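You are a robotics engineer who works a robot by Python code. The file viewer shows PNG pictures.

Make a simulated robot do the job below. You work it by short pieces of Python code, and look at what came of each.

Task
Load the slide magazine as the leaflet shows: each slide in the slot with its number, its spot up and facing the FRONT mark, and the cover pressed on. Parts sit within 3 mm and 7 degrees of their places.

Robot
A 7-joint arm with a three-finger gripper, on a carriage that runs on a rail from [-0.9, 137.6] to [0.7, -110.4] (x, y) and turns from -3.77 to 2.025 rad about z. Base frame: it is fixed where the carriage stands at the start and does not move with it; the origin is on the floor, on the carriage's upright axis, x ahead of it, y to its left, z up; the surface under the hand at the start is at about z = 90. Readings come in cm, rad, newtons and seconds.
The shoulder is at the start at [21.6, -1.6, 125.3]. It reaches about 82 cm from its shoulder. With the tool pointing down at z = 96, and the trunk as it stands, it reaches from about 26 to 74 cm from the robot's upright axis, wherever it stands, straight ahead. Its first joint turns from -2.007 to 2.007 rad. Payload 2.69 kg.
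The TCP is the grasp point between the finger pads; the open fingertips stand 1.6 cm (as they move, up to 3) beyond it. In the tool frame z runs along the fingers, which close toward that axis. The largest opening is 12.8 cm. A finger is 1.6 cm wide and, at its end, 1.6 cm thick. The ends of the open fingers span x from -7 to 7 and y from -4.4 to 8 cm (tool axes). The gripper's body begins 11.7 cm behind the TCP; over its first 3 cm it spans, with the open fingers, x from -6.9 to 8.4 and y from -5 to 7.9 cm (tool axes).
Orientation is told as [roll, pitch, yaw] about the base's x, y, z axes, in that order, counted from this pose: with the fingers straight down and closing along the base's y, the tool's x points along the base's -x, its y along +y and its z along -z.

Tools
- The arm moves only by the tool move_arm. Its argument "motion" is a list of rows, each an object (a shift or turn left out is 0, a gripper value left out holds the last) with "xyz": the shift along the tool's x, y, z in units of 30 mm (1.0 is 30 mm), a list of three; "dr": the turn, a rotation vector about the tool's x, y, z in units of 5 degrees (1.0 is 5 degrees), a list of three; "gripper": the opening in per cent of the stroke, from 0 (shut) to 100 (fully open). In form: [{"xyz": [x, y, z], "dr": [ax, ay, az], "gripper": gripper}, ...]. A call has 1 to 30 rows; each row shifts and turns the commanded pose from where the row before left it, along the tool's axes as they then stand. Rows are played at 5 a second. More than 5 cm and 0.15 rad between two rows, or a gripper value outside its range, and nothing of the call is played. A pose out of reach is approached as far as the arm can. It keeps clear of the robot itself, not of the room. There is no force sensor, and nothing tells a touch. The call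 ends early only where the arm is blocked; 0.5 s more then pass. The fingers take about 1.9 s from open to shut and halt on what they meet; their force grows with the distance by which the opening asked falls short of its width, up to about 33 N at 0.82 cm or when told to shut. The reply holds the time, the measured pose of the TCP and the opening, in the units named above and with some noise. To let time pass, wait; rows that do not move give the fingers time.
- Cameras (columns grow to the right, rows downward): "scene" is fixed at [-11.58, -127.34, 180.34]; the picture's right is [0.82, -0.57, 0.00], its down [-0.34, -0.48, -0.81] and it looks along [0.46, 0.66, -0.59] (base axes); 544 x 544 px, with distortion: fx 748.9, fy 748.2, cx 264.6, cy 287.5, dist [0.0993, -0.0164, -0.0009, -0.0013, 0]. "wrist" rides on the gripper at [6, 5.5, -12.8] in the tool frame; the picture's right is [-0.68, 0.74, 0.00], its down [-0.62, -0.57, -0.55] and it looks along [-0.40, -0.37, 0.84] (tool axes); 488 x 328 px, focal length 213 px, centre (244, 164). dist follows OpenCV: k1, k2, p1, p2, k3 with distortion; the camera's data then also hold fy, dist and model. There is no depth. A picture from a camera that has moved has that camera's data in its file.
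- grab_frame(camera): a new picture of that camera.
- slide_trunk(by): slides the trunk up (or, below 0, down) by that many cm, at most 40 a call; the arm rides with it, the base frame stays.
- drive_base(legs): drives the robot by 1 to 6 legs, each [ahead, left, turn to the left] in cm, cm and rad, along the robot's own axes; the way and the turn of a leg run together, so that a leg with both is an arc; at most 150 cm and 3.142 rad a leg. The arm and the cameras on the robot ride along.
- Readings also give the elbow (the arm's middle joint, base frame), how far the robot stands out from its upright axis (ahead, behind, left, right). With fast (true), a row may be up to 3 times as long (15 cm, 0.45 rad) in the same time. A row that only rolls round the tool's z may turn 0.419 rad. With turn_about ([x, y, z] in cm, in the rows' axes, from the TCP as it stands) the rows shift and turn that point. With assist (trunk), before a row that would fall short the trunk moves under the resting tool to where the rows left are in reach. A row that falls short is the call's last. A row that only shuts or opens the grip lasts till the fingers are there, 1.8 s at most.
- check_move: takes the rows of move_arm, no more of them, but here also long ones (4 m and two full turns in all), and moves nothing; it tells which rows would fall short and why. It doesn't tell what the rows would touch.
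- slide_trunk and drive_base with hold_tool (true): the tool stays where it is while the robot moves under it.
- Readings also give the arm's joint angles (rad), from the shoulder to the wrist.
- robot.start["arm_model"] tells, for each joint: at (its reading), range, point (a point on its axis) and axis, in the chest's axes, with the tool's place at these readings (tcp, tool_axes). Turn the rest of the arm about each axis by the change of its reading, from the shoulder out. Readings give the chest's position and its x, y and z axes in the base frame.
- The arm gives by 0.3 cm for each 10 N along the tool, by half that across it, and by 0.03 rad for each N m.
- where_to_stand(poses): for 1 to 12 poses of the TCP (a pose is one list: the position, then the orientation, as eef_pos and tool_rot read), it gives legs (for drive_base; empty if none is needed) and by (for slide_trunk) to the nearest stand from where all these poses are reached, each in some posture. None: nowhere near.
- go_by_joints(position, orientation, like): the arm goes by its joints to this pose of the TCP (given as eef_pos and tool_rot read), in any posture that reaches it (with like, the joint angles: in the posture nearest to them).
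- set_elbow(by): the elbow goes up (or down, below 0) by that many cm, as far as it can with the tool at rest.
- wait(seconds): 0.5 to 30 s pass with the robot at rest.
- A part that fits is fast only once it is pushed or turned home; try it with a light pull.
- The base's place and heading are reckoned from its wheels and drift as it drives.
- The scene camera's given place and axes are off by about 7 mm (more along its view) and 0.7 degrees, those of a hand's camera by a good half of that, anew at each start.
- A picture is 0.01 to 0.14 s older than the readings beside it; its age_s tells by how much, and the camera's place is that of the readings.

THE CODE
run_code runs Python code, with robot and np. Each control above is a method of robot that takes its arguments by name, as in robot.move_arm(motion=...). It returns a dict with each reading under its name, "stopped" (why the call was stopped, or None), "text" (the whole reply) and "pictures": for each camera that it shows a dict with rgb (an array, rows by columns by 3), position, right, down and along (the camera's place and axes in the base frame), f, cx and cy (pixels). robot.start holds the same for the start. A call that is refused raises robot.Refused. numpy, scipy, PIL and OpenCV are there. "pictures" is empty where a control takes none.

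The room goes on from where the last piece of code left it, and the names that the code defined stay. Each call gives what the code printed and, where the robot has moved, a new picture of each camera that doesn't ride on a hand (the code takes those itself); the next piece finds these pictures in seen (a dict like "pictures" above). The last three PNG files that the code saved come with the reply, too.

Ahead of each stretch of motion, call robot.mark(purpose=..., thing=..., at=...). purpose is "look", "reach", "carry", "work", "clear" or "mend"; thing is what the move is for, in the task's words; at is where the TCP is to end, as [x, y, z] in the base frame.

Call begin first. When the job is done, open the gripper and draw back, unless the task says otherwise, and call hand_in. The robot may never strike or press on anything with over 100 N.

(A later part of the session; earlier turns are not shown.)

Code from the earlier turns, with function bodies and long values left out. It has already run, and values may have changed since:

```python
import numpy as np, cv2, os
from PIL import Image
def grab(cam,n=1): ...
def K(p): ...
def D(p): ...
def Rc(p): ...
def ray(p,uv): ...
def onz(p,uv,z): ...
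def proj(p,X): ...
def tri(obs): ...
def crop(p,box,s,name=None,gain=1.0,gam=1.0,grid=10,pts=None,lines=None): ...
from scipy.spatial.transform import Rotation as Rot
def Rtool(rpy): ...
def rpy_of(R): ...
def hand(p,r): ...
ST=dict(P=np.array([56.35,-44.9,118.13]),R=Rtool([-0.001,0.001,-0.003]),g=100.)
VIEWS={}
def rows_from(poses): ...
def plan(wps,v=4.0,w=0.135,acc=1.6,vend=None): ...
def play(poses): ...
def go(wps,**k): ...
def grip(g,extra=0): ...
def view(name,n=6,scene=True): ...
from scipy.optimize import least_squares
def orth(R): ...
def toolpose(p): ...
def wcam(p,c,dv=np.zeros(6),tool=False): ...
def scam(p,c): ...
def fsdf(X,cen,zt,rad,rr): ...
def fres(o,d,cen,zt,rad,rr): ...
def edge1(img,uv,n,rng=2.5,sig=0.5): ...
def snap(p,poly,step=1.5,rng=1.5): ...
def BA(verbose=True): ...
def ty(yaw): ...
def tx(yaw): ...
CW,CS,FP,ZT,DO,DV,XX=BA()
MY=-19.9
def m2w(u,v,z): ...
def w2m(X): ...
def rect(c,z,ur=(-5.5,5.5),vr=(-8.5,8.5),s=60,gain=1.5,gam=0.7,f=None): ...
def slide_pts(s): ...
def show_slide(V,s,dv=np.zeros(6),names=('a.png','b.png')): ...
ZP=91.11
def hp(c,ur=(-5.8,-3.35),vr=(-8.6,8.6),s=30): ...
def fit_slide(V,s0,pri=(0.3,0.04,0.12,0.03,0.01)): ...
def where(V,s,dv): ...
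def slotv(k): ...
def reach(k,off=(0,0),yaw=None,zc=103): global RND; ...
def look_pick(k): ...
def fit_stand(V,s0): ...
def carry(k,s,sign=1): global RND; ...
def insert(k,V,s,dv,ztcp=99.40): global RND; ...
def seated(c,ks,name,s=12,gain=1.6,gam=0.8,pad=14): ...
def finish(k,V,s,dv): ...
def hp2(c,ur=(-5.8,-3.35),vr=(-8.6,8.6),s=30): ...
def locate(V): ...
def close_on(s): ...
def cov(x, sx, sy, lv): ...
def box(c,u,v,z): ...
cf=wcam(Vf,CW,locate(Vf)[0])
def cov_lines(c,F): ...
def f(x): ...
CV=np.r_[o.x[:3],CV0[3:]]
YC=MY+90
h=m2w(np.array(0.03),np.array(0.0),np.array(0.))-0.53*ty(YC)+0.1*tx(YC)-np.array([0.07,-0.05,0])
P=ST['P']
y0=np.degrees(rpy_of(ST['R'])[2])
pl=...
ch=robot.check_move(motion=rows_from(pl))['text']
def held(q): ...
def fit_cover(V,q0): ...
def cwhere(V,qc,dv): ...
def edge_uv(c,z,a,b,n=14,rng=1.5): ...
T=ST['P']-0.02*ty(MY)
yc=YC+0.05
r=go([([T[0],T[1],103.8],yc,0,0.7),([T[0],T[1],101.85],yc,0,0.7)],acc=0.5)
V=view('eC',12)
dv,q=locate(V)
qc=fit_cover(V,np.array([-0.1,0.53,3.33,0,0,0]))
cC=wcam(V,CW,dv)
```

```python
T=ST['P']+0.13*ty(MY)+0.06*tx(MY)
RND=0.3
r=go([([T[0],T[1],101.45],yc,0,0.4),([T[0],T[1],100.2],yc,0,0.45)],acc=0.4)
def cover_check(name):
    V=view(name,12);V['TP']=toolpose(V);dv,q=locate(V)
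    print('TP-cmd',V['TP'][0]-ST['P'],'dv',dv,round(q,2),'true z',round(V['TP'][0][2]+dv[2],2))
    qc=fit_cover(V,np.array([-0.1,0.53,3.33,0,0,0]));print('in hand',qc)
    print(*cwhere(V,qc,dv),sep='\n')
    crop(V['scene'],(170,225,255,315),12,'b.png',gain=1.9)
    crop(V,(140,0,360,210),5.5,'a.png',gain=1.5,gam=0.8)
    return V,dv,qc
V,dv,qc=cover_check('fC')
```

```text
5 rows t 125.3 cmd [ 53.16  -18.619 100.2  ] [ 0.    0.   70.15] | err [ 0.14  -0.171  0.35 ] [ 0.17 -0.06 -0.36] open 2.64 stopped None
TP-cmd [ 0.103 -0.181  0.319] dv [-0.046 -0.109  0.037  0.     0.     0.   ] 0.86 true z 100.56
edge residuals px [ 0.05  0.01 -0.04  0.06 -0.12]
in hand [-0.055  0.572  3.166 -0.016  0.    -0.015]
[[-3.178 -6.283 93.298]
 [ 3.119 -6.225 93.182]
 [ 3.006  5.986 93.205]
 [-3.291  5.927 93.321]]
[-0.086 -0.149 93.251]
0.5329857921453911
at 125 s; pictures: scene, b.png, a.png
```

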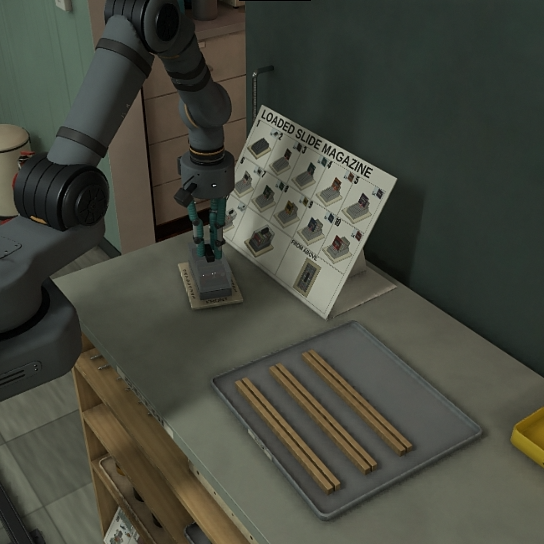

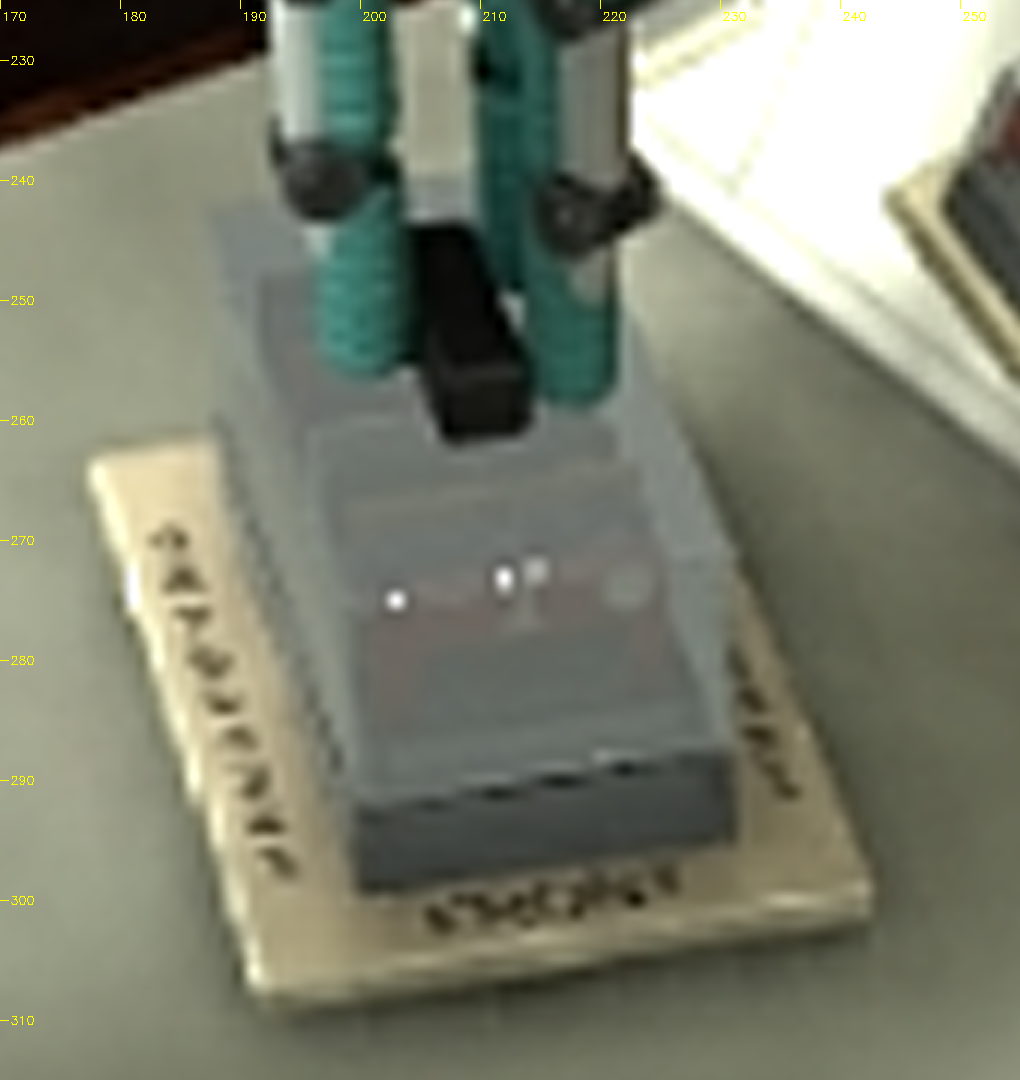

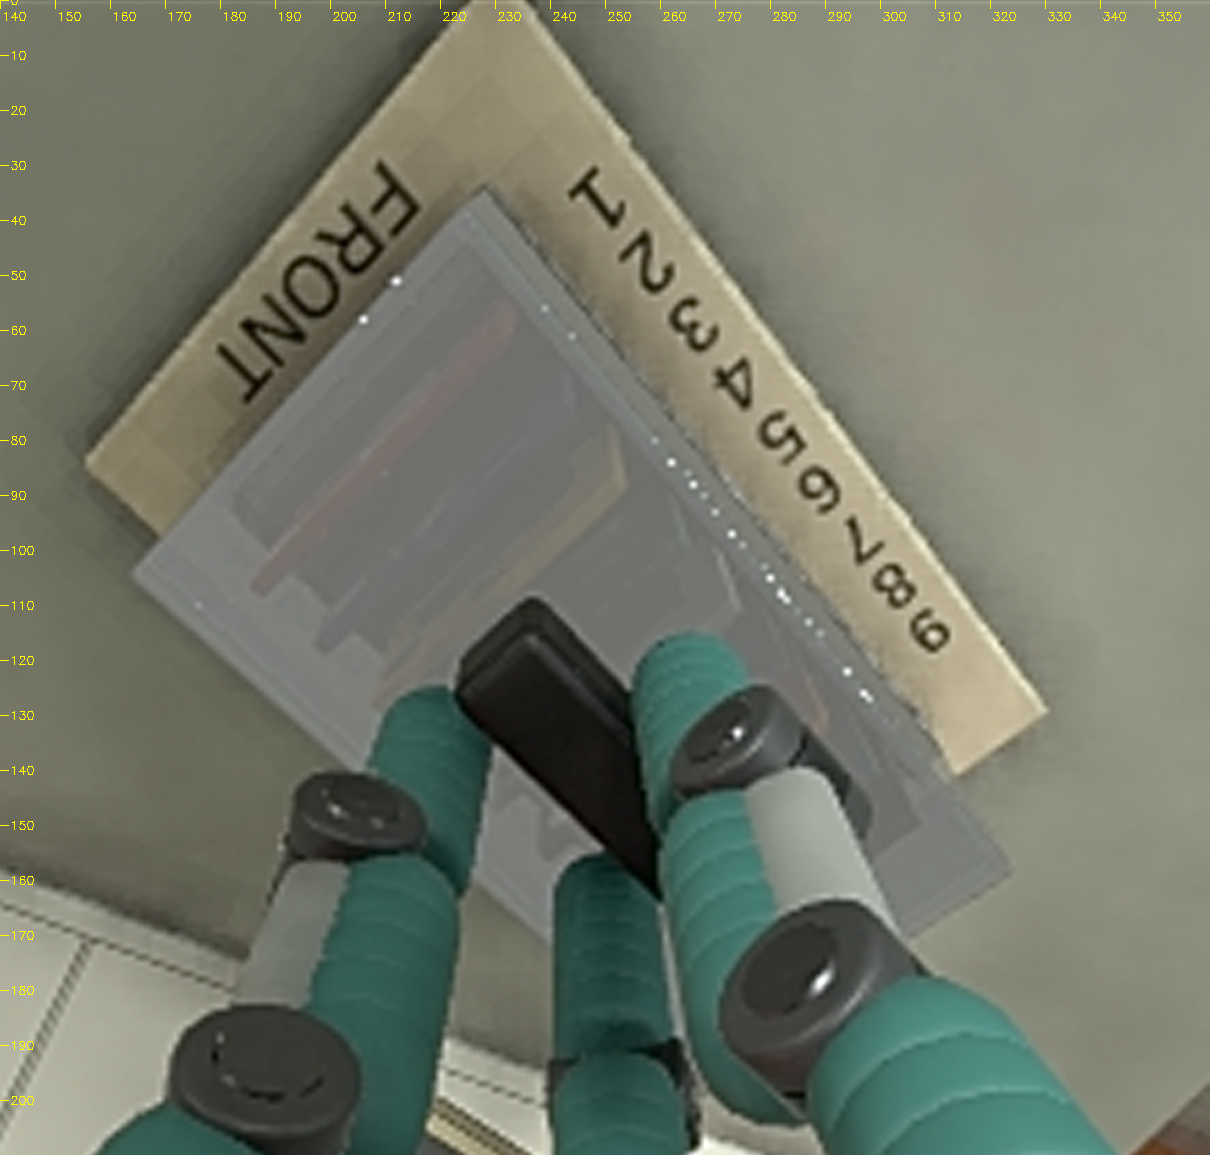

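```python
T=ST['P'].copy()
robot.mark(purpose='work',thing='cover',at=[T[0],T[1],100.3])
r=play([(T+np.array([0,0,-d]),ST['R'].copy(),0) for d in (0.2,0.4,0.55,0.55)])
V,dv,qc=cover_check('gC')
```

```text
4 rows t 126.4 cmd [ 53.16  -18.619  99.65 ] [ 0.    0.   70.15] | err [ 0.13  -0.171  0.9  ] [ 0.06 -0.17 -0.36] open 2.64 stopped None
TP-cmd [ 0.097 -0.18   0.867] dv [-0.069 -0.121  0.023  0.     0.    -0.   ] 0.86 true z 100.54
edge residuals px [ 0.04  0.02 -0.    0.06 -0.16]
in hand [-0.059  0.574  3.165 -0.012  0.    -0.014]
[[-3.181 -6.287 93.255]
 [ 3.117 -6.236 93.176]
 [ 3.018  5.975 93.214]
 [-3.28   5.924 93.292]]
[-0.082 -0.156 93.234]
0.4650262011681863
at 126 s; pictures: scene, b.png, a.png
```

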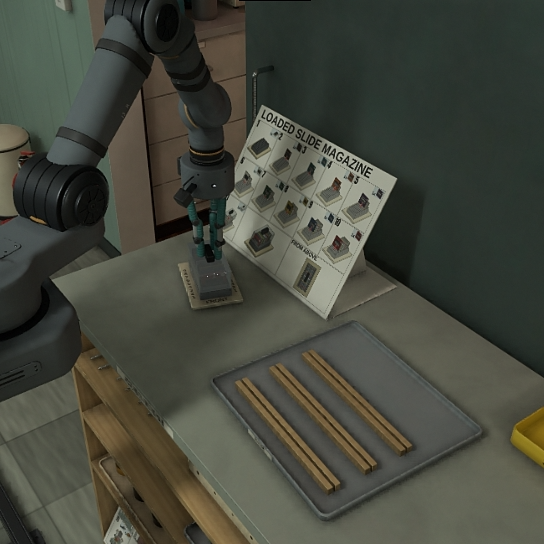

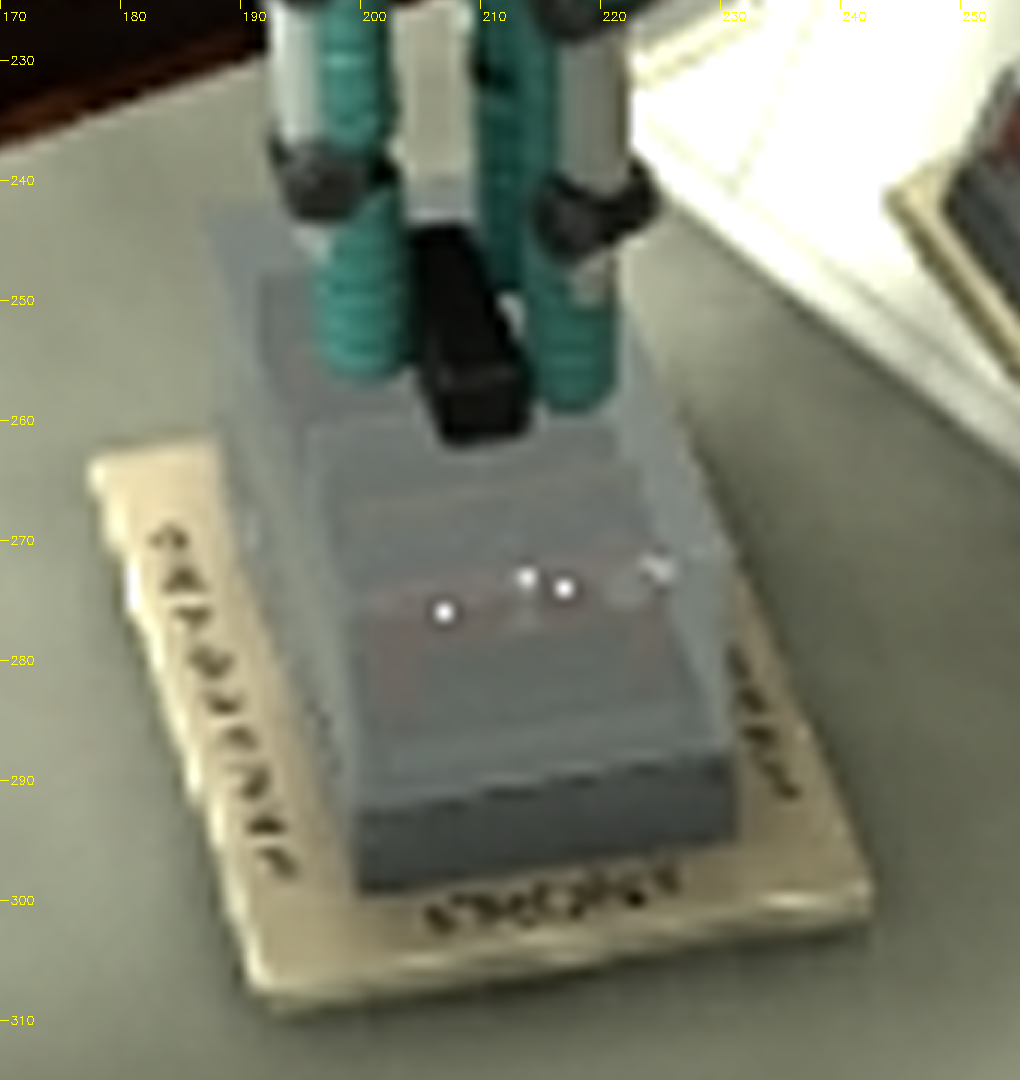

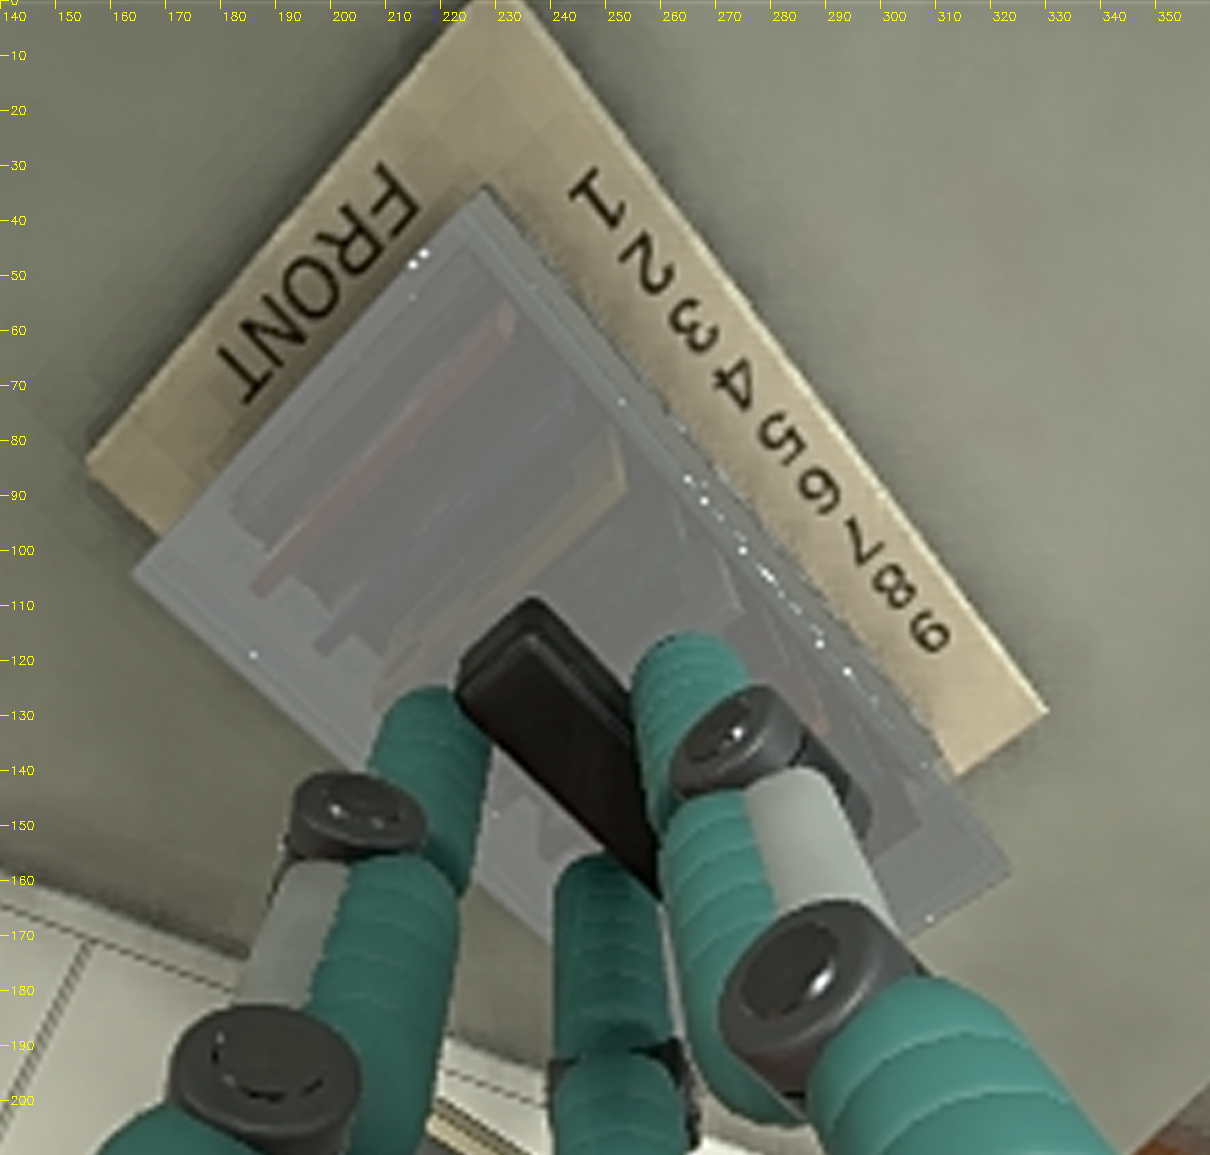

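```python
T=ST['P'].copy()
robot.mark(purpose='work',thing='cover',at=[T[0],T[1],100.6])
r=play([(np.r_[T[:2],z],ST['R'].copy(),0) for z in (100.1,100.5,100.72,100.72)])
V,dv,qc=cover_check('hC')
def shift(A,B,box):
    x0,y0,x1,y1=box;a=A[y0:y1,x0:x1].mean(2).astype(np.float32);b=B[y0:y1,x0:x1].mean(2).astype(np.float32)
    M=np.eye(2,3,dtype=np.float32);cv2.findTransformECC(a,b,M,cv2.MOTION_TRANSLATION,(3,100,1e-6),None,1);return M[:,2]
for k in ['fC','gC']:
    A=VIEWS[k]
    print(k,'wrist far digits',shift(A['rgb'],V['rgb'],(298,100,325,122)),'near digits',shift(A['rgb'],V['rgb'],(241,28,265,52)),'handle',shift(A['rgb'],V['rgb'],(224,104,250,125)),
      '| scene handle',shift(A['scene']['rgb'],V['scene']['rgb'],(203,250,217,266)),'plate',shift(A['scene']['rgb'],V['scene']['rgb'],(186,297,246,312)))
```

```text
4 rows t 127.5 cmd [ 53.16  -18.619 100.72 ] [ 0.    0.   70.15] | err [ 0.23  -0.231  0.28 ] [ 0.17 -0.17 -0.36] open 2.64 stopped None
TP-cmd [ 0.221 -0.15   0.239] dv [-0.089 -0.096  0.034  0.     0.     0.001] 0.86 true z 100.99
edge residuals px [ 0.03  0.04 -0.03  0.06 -0.12]
in hand [-0.058  0.58   3.157 -0.015  0.003 -0.013]
[[-3.139 -6.206 93.746]
 [ 3.158 -6.162 93.639]
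 [ 3.074  6.049 93.647]
 [-3.223  6.005 93.754]]
[-0.032 -0.078 93.696]
0.3956236570914034
fC wrist far digits [1.043 0.436] near digits [-0.72  -1.754] handle [-0.012  0.058] | scene handle [ 0.132 -1.883] plate [ 0.067 -0.037]
gC wrist far digits [0.992 0.308] near digits [-0.567 -1.857] handle [-0.022  0.046] | scene handle [ 0.192 -2.233] plate [ 0.034 -0.045]
at 128 s; pictures: scene, b.png, a.png
```

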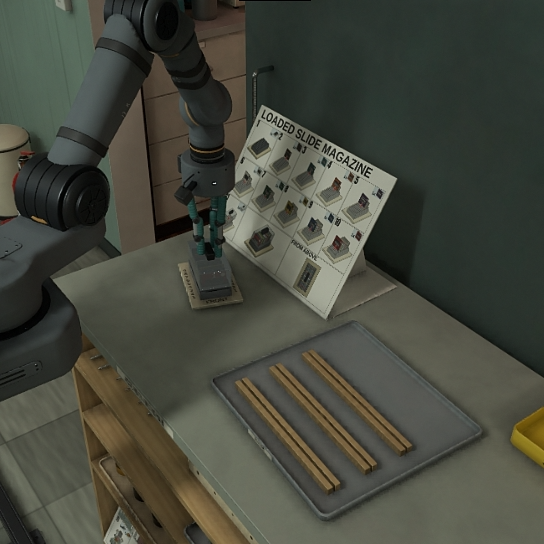

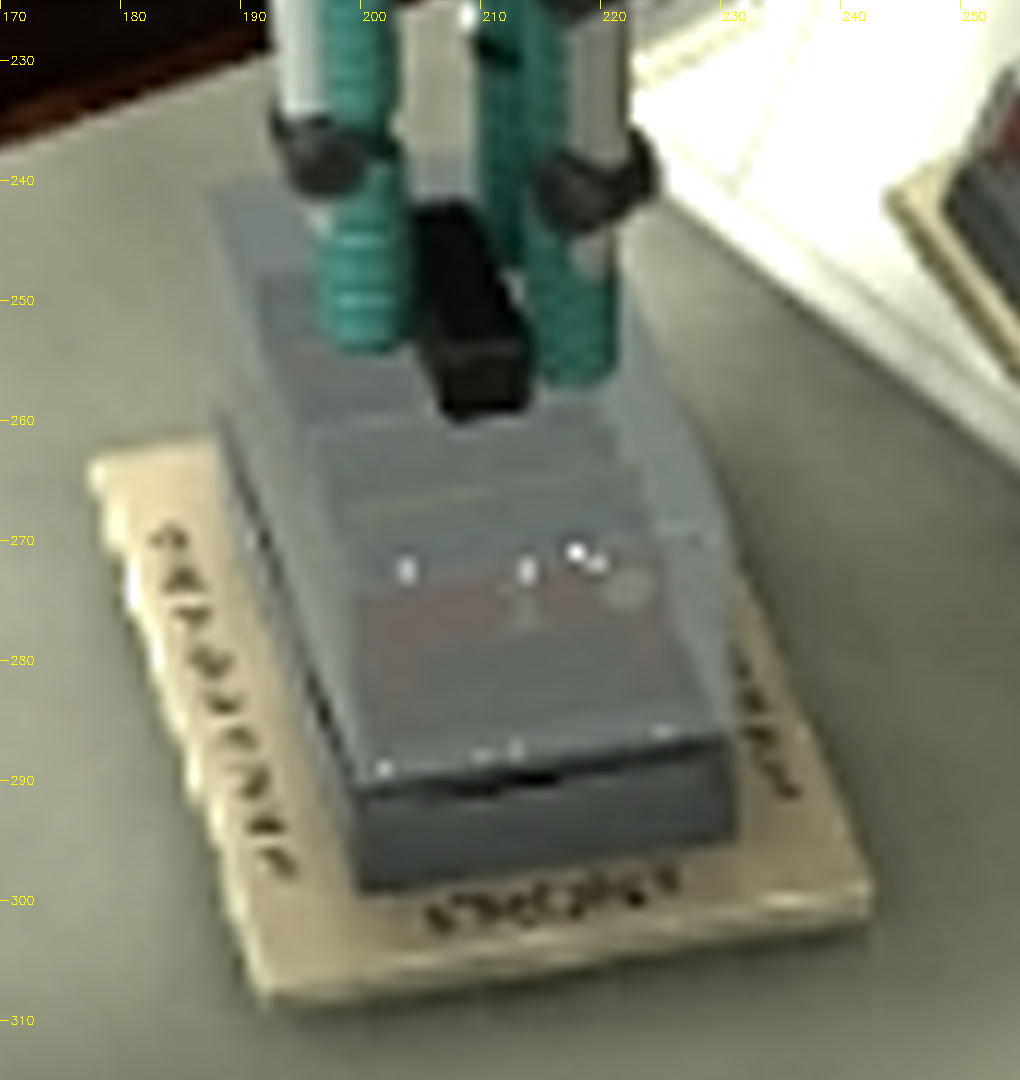

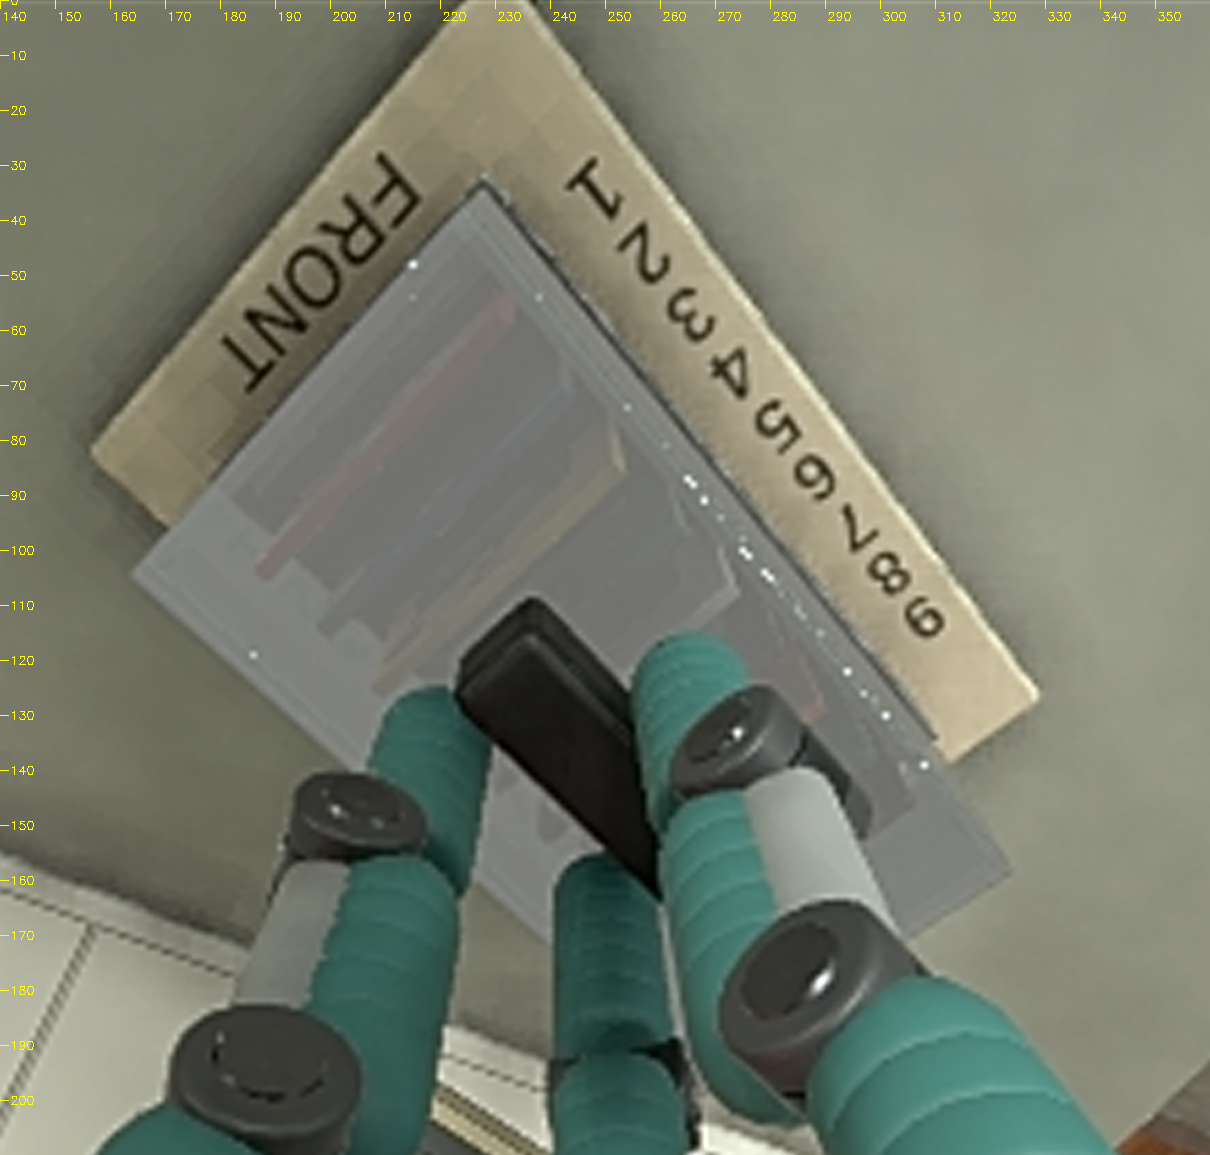

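```python
qe=np.array([-0.07,0.61,3.12,0.002,0.009,-0.005])
for k in ['eC','fC','gC','hC']:
    A=VIEWS[k];d_,_=locate(A);X,m,a=cwhere(A,qe,d_);print(k,m,round(a,2),X[:,2],'cmd z',A['cmdP'][2],'reading',A['r']['eef_pos'],A['r']['chest position'])
Image.fromarray(np.hstack([crop(VIEWS[k],(296,118,326,164),14,None,gain=1.6,gam=0.9,grid=5) for k in ['eC','gC','hC']])).save('a.png')
Image.fromarray(np.vstack([crop(p,(194,280,236,302),20,None,gain=2.4,gam=0.9,grid=5) for p in [VIEWS['bC2']['scene'],VIEWS['gC']['scene'],VIEWS['hC']['scene']]])).save('b.png')
Vl=VIEWS['d9'];im=crop(Vl,(298,135,358,222),13,None,gain=1.7,grid=0);Image.fromarray(im).rotate(-215,Image.BICUBIC,expand=True).save('c.png')
```

```text
eC [ 0.096 -0.242 94.726] -0.06 [94.793 94.796 94.659 94.656] cmd z 101.85 reading [53.51, -18.93, 102.03] [0.39, -37.99, 127.38]
fC [-0.049 -0.17  93.296] -0.04 [93.341 93.339 93.252 93.254] cmd z 100.2 reading [53.3, -18.79, 100.55] [0.16, -38.21, 127.38]
gC [-0.062 -0.182 93.279] -0.07 [93.312 93.319 93.246 93.24 ] cmd z 99.65 reading [53.29, -18.79, 100.55] [0.11, -38.16, 127.39]
hC [ 0.008 -0.092 93.733] -0.07 [93.766 93.766 93.699 93.699] cmd z 100.72 reading [53.39, -18.85, 101.0] [0.2, -37.98, 127.45]
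at 128 s; pictures: a.png, b.png, c.png
```

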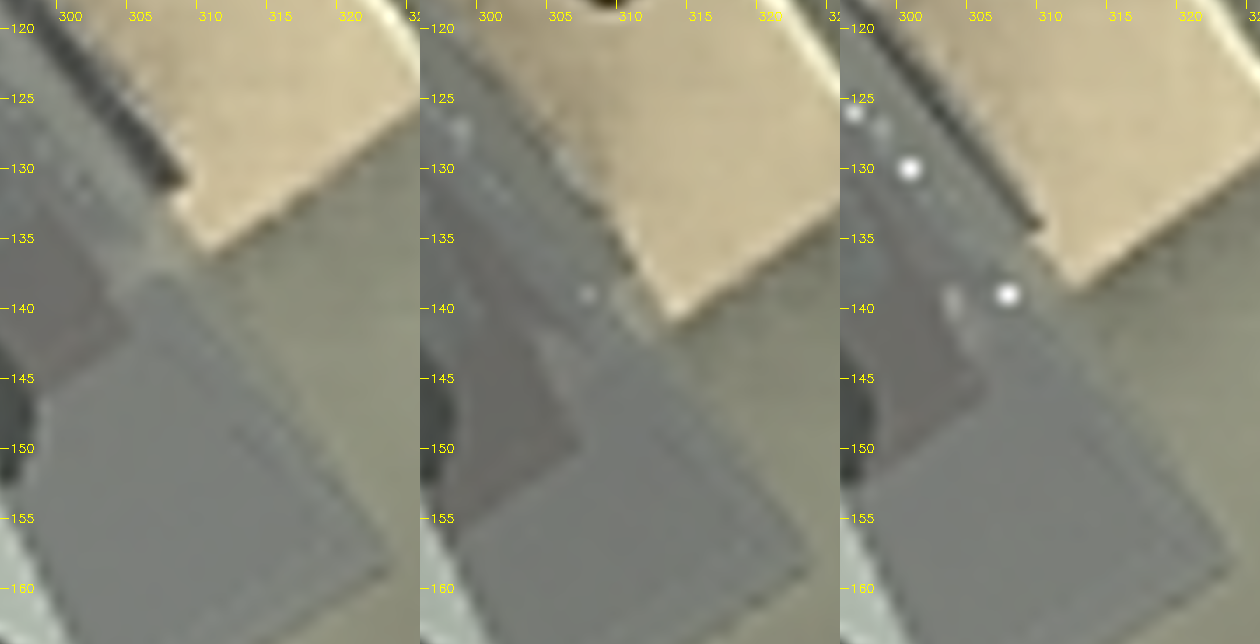

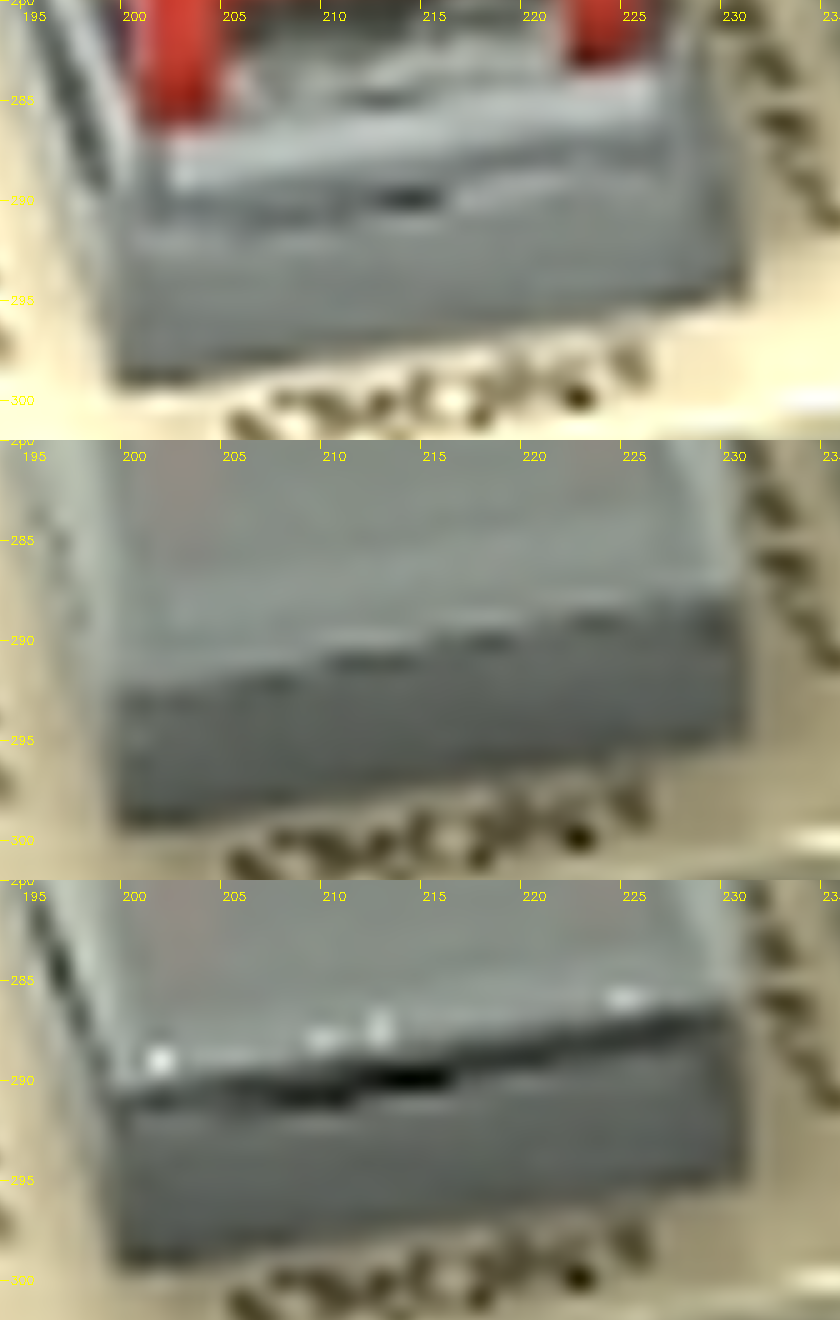

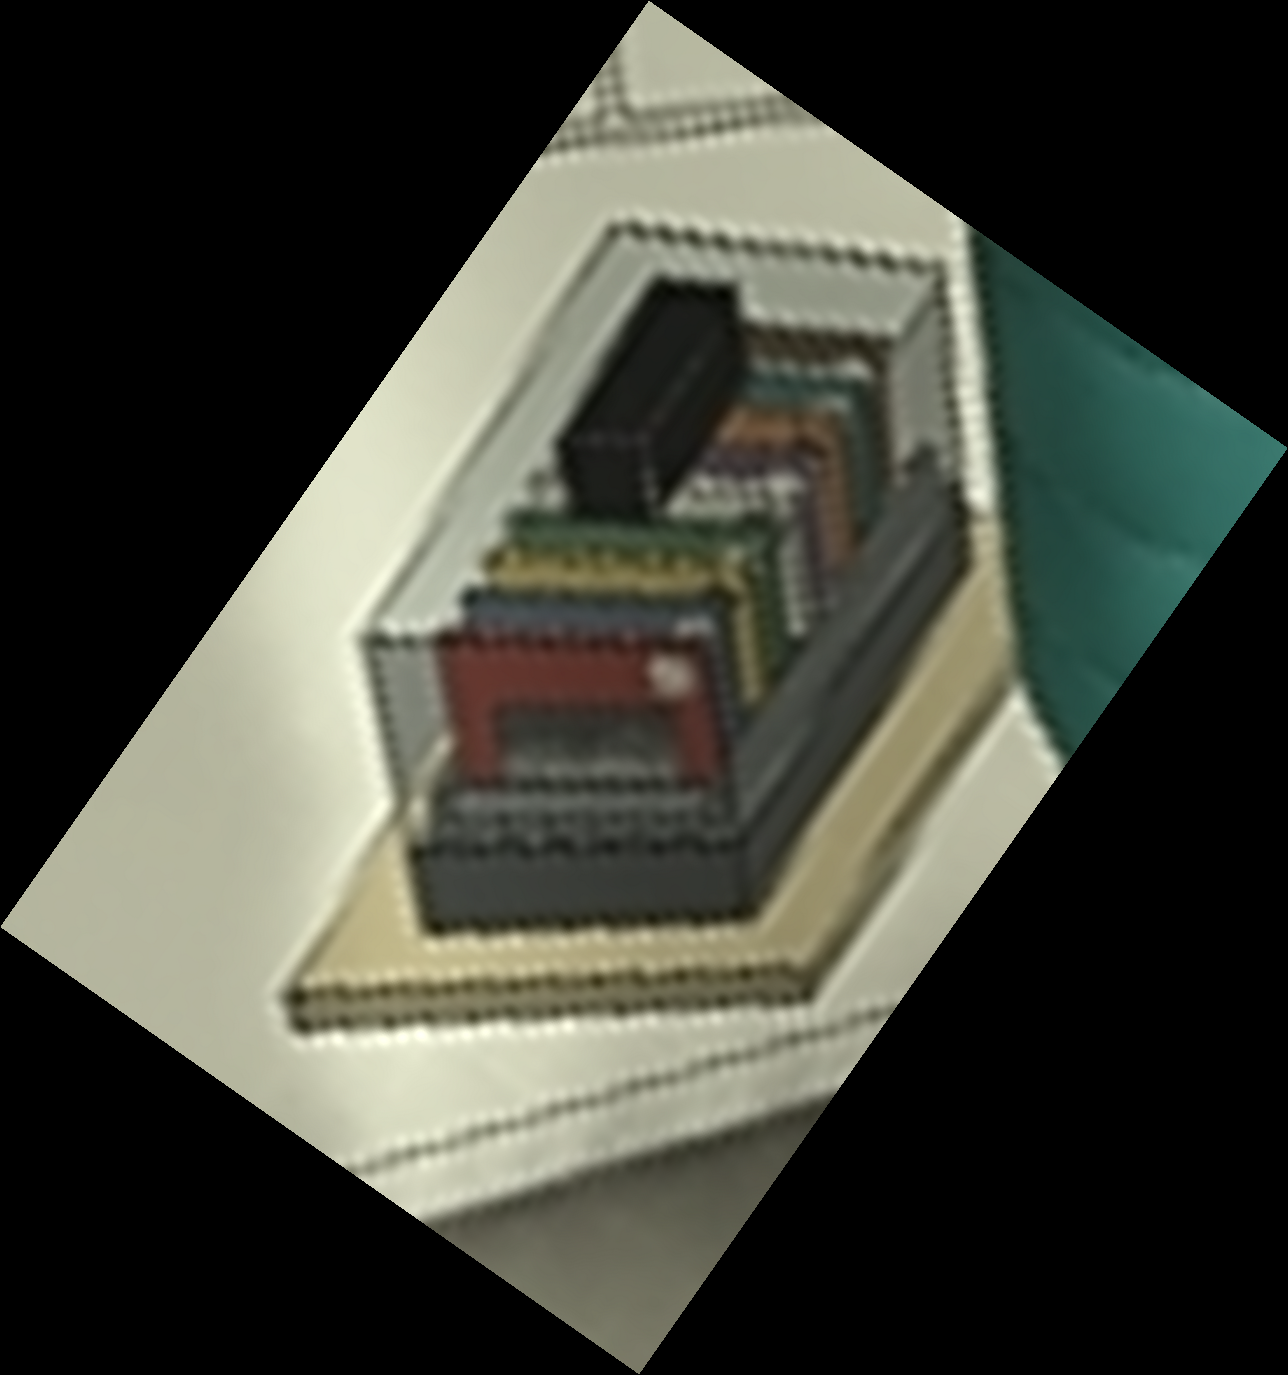

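```python
T=ST['P']+0.09*ty(MY)-0.07*tx(MY)
robot.mark(purpose='work',thing='cover',at=[T[0],T[1],100.5])
r=play([(np.r_[T[:2],z],ST['R'].copy(),0) for z in (100.6,100.35,100.05,99.7,99.4,99.25,99.25,99.25)])
V,dv,qc=cover_check('iC');print('rim',cwhere(V,qe,dv)[1])
def rel(k):
    A=VIEWS[k]
    print('vs',k,'wrist near digits',shift(A['rgb'],V['rgb'],(241,28,265,52)),'handle in hand',shift(A['rgb'],V['rgb'],(224,104,250,125)),
      '| scene handle',shift(A['scene']['rgb'],V['scene']['rgb'],(203,250,217,266)),'plate',shift(A['scene']['rgb'],V['scene']['rgb'],(186,297,246,312)))
rel('gC');rel('fC')
```

```text
8 rows t 129.2 cmd [ 53.257 -18.559  99.25 ] [ 0.    0.   70.15] | err [ 0.033 -0.221  1.35 ] [ 0.17 -0.06 -0.36] open 2.64 stopped None
TP-cmd [-0.027 -0.269  1.265] dv [-0.03  -0.085  0.027  0.     0.    -0.   ] 0.86 true z 100.54
edge residuals px [ 0.05  0.03 -0.04  0.06 -0.13]
in hand [-0.058  0.58   3.15  -0.013  0.001 -0.013]
[[-3.203 -6.292 93.301]
 [ 3.094 -6.249 93.206]
 [ 3.012  5.961 93.205]
 [-3.285  5.919 93.3  ]]
[-0.095 -0.165 93.253]
0.3841951291615207
rim [-0.064 -0.184 93.283]
vs gC wrist near digits [-0.016  0.08 ] handle in hand [-0.024  0.009] | scene handle [0.014 0.01 ] plate [ 0.014 -0.021]
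vs fC wrist near digits [-0.083  0.275] handle in hand [-0.024  0.018] | scene handle [-0.052  0.256] plate [ 0.048 -0.015]
at 129 s; pictures: scene, b.png, a.png
```

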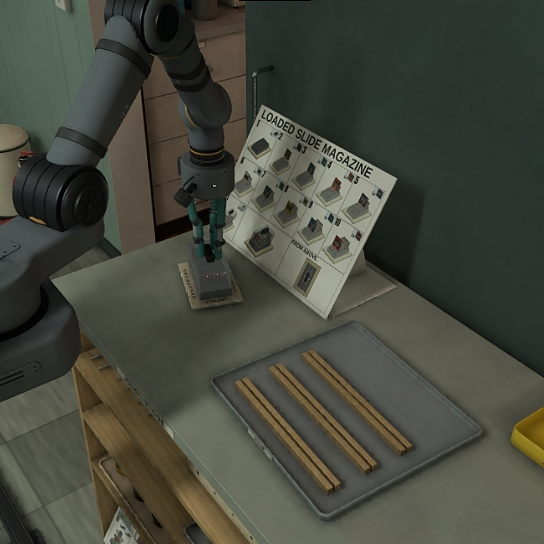

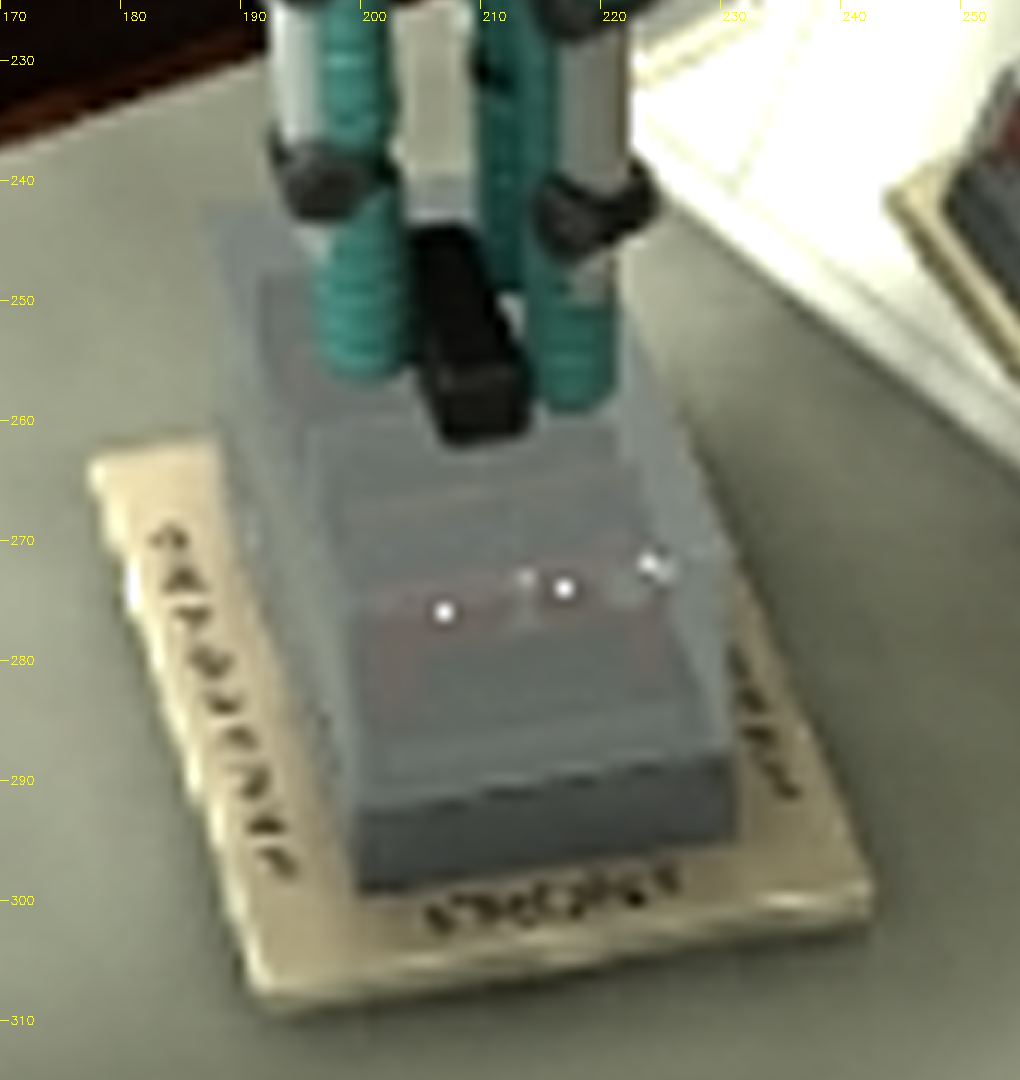

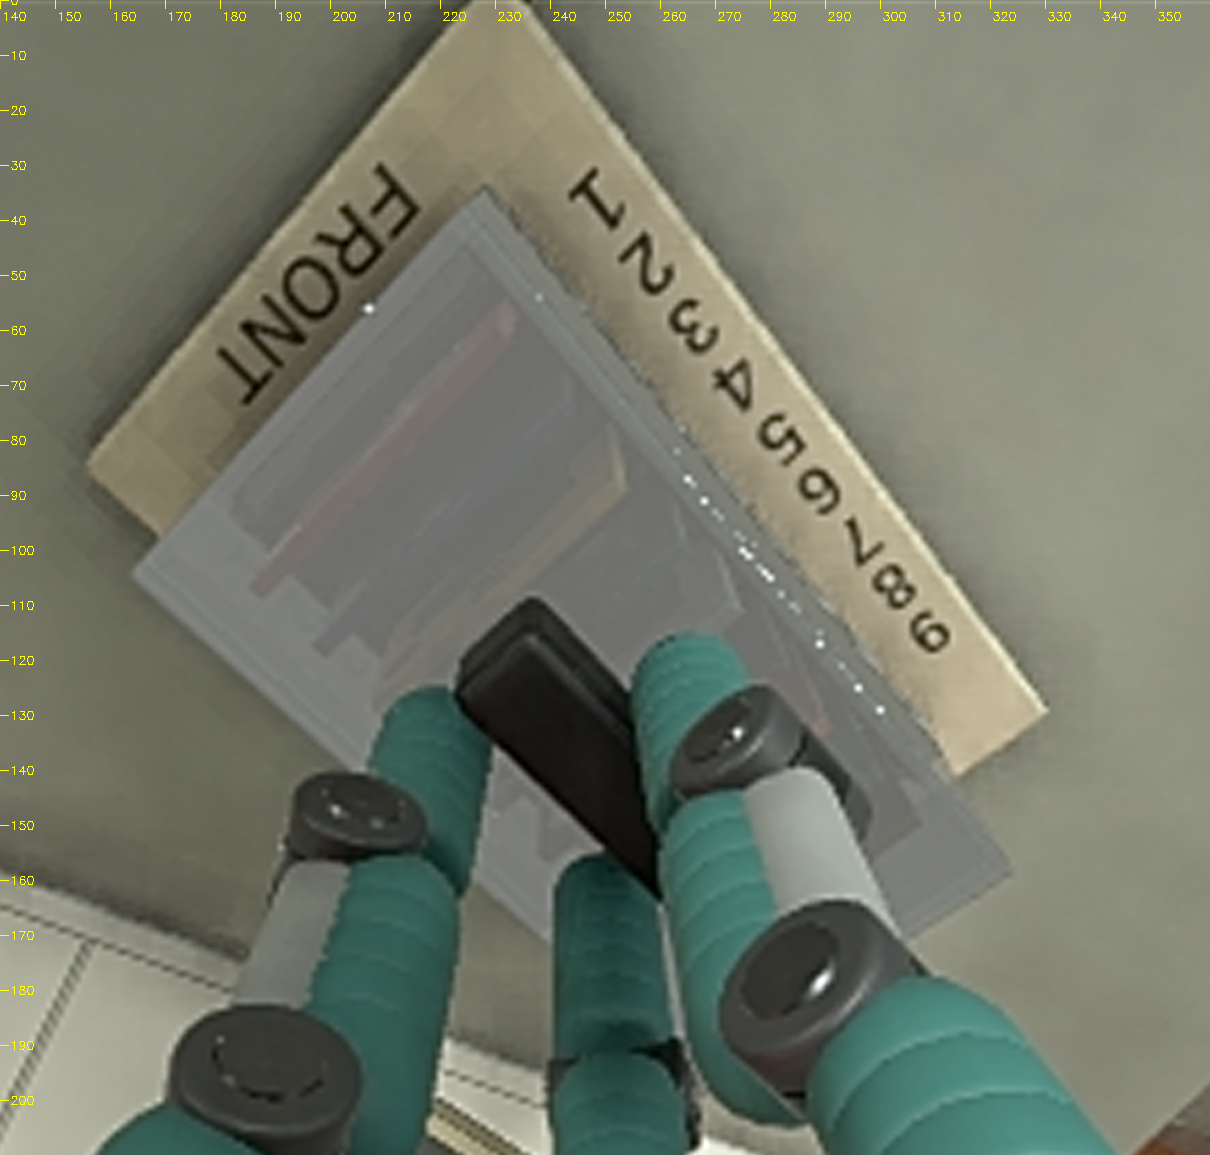

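```python
T=ST['P'].copy();T[:2]=T[:2]+0.5*(VIEWS['gC']['cmdP'][:2]-T[:2])
robot.mark(purpose='work',thing='cover',at=[T[0],T[1],100.55])
r=play([(np.r_[T[:2],z],ST['R'].copy(),0) for z in (99.65,100.05,100.28,100.4,100.46,100.46)])
V,dv,qc=cover_check('jC');print('rim',cwhere(V,qe,dv)[1])
rel('iC');rel('fC')
```

```text
6 rows t 130.5 cmd [ 53.208 -18.589 100.46 ] [ 0.    0.   70.15] | err [ 0.082 -0.191  0.14 ] [ 0.17 -0.06 -0.36] open 2.64 stopped None
TP-cmd [ 0.023 -0.238  0.059] dv [-0.032 -0.086  0.027  0.     0.    -0.   ] 0.86 true z 100.55
edge residuals px [ 0.05  0.03 -0.03  0.05 -0.14]
in hand [-0.06   0.578  3.154 -0.013  0.002 -0.014]
[[-3.199 -6.293 93.303]
 [ 3.098 -6.248 93.208]
 [ 3.009  5.963 93.202]
 [-3.288  5.917 93.298]]
[-0.095 -0.165 93.253]
0.4173854426810918
rim [-0.066 -0.185 93.286]
vs iC wrist near digits [-0.005  0.028] handle in hand [ 0.012 -0.02 ] | scene handle [ 0.002 -0.011] plate [ 0.047 -0.012]
vs fC wrist near digits [-0.078  0.292] handle in hand [-0.015 -0.005] | scene handle [-0.054  0.247] plate [ 0.114 -0.033]
at 131 s; pictures: scene, b.png, a.png
```

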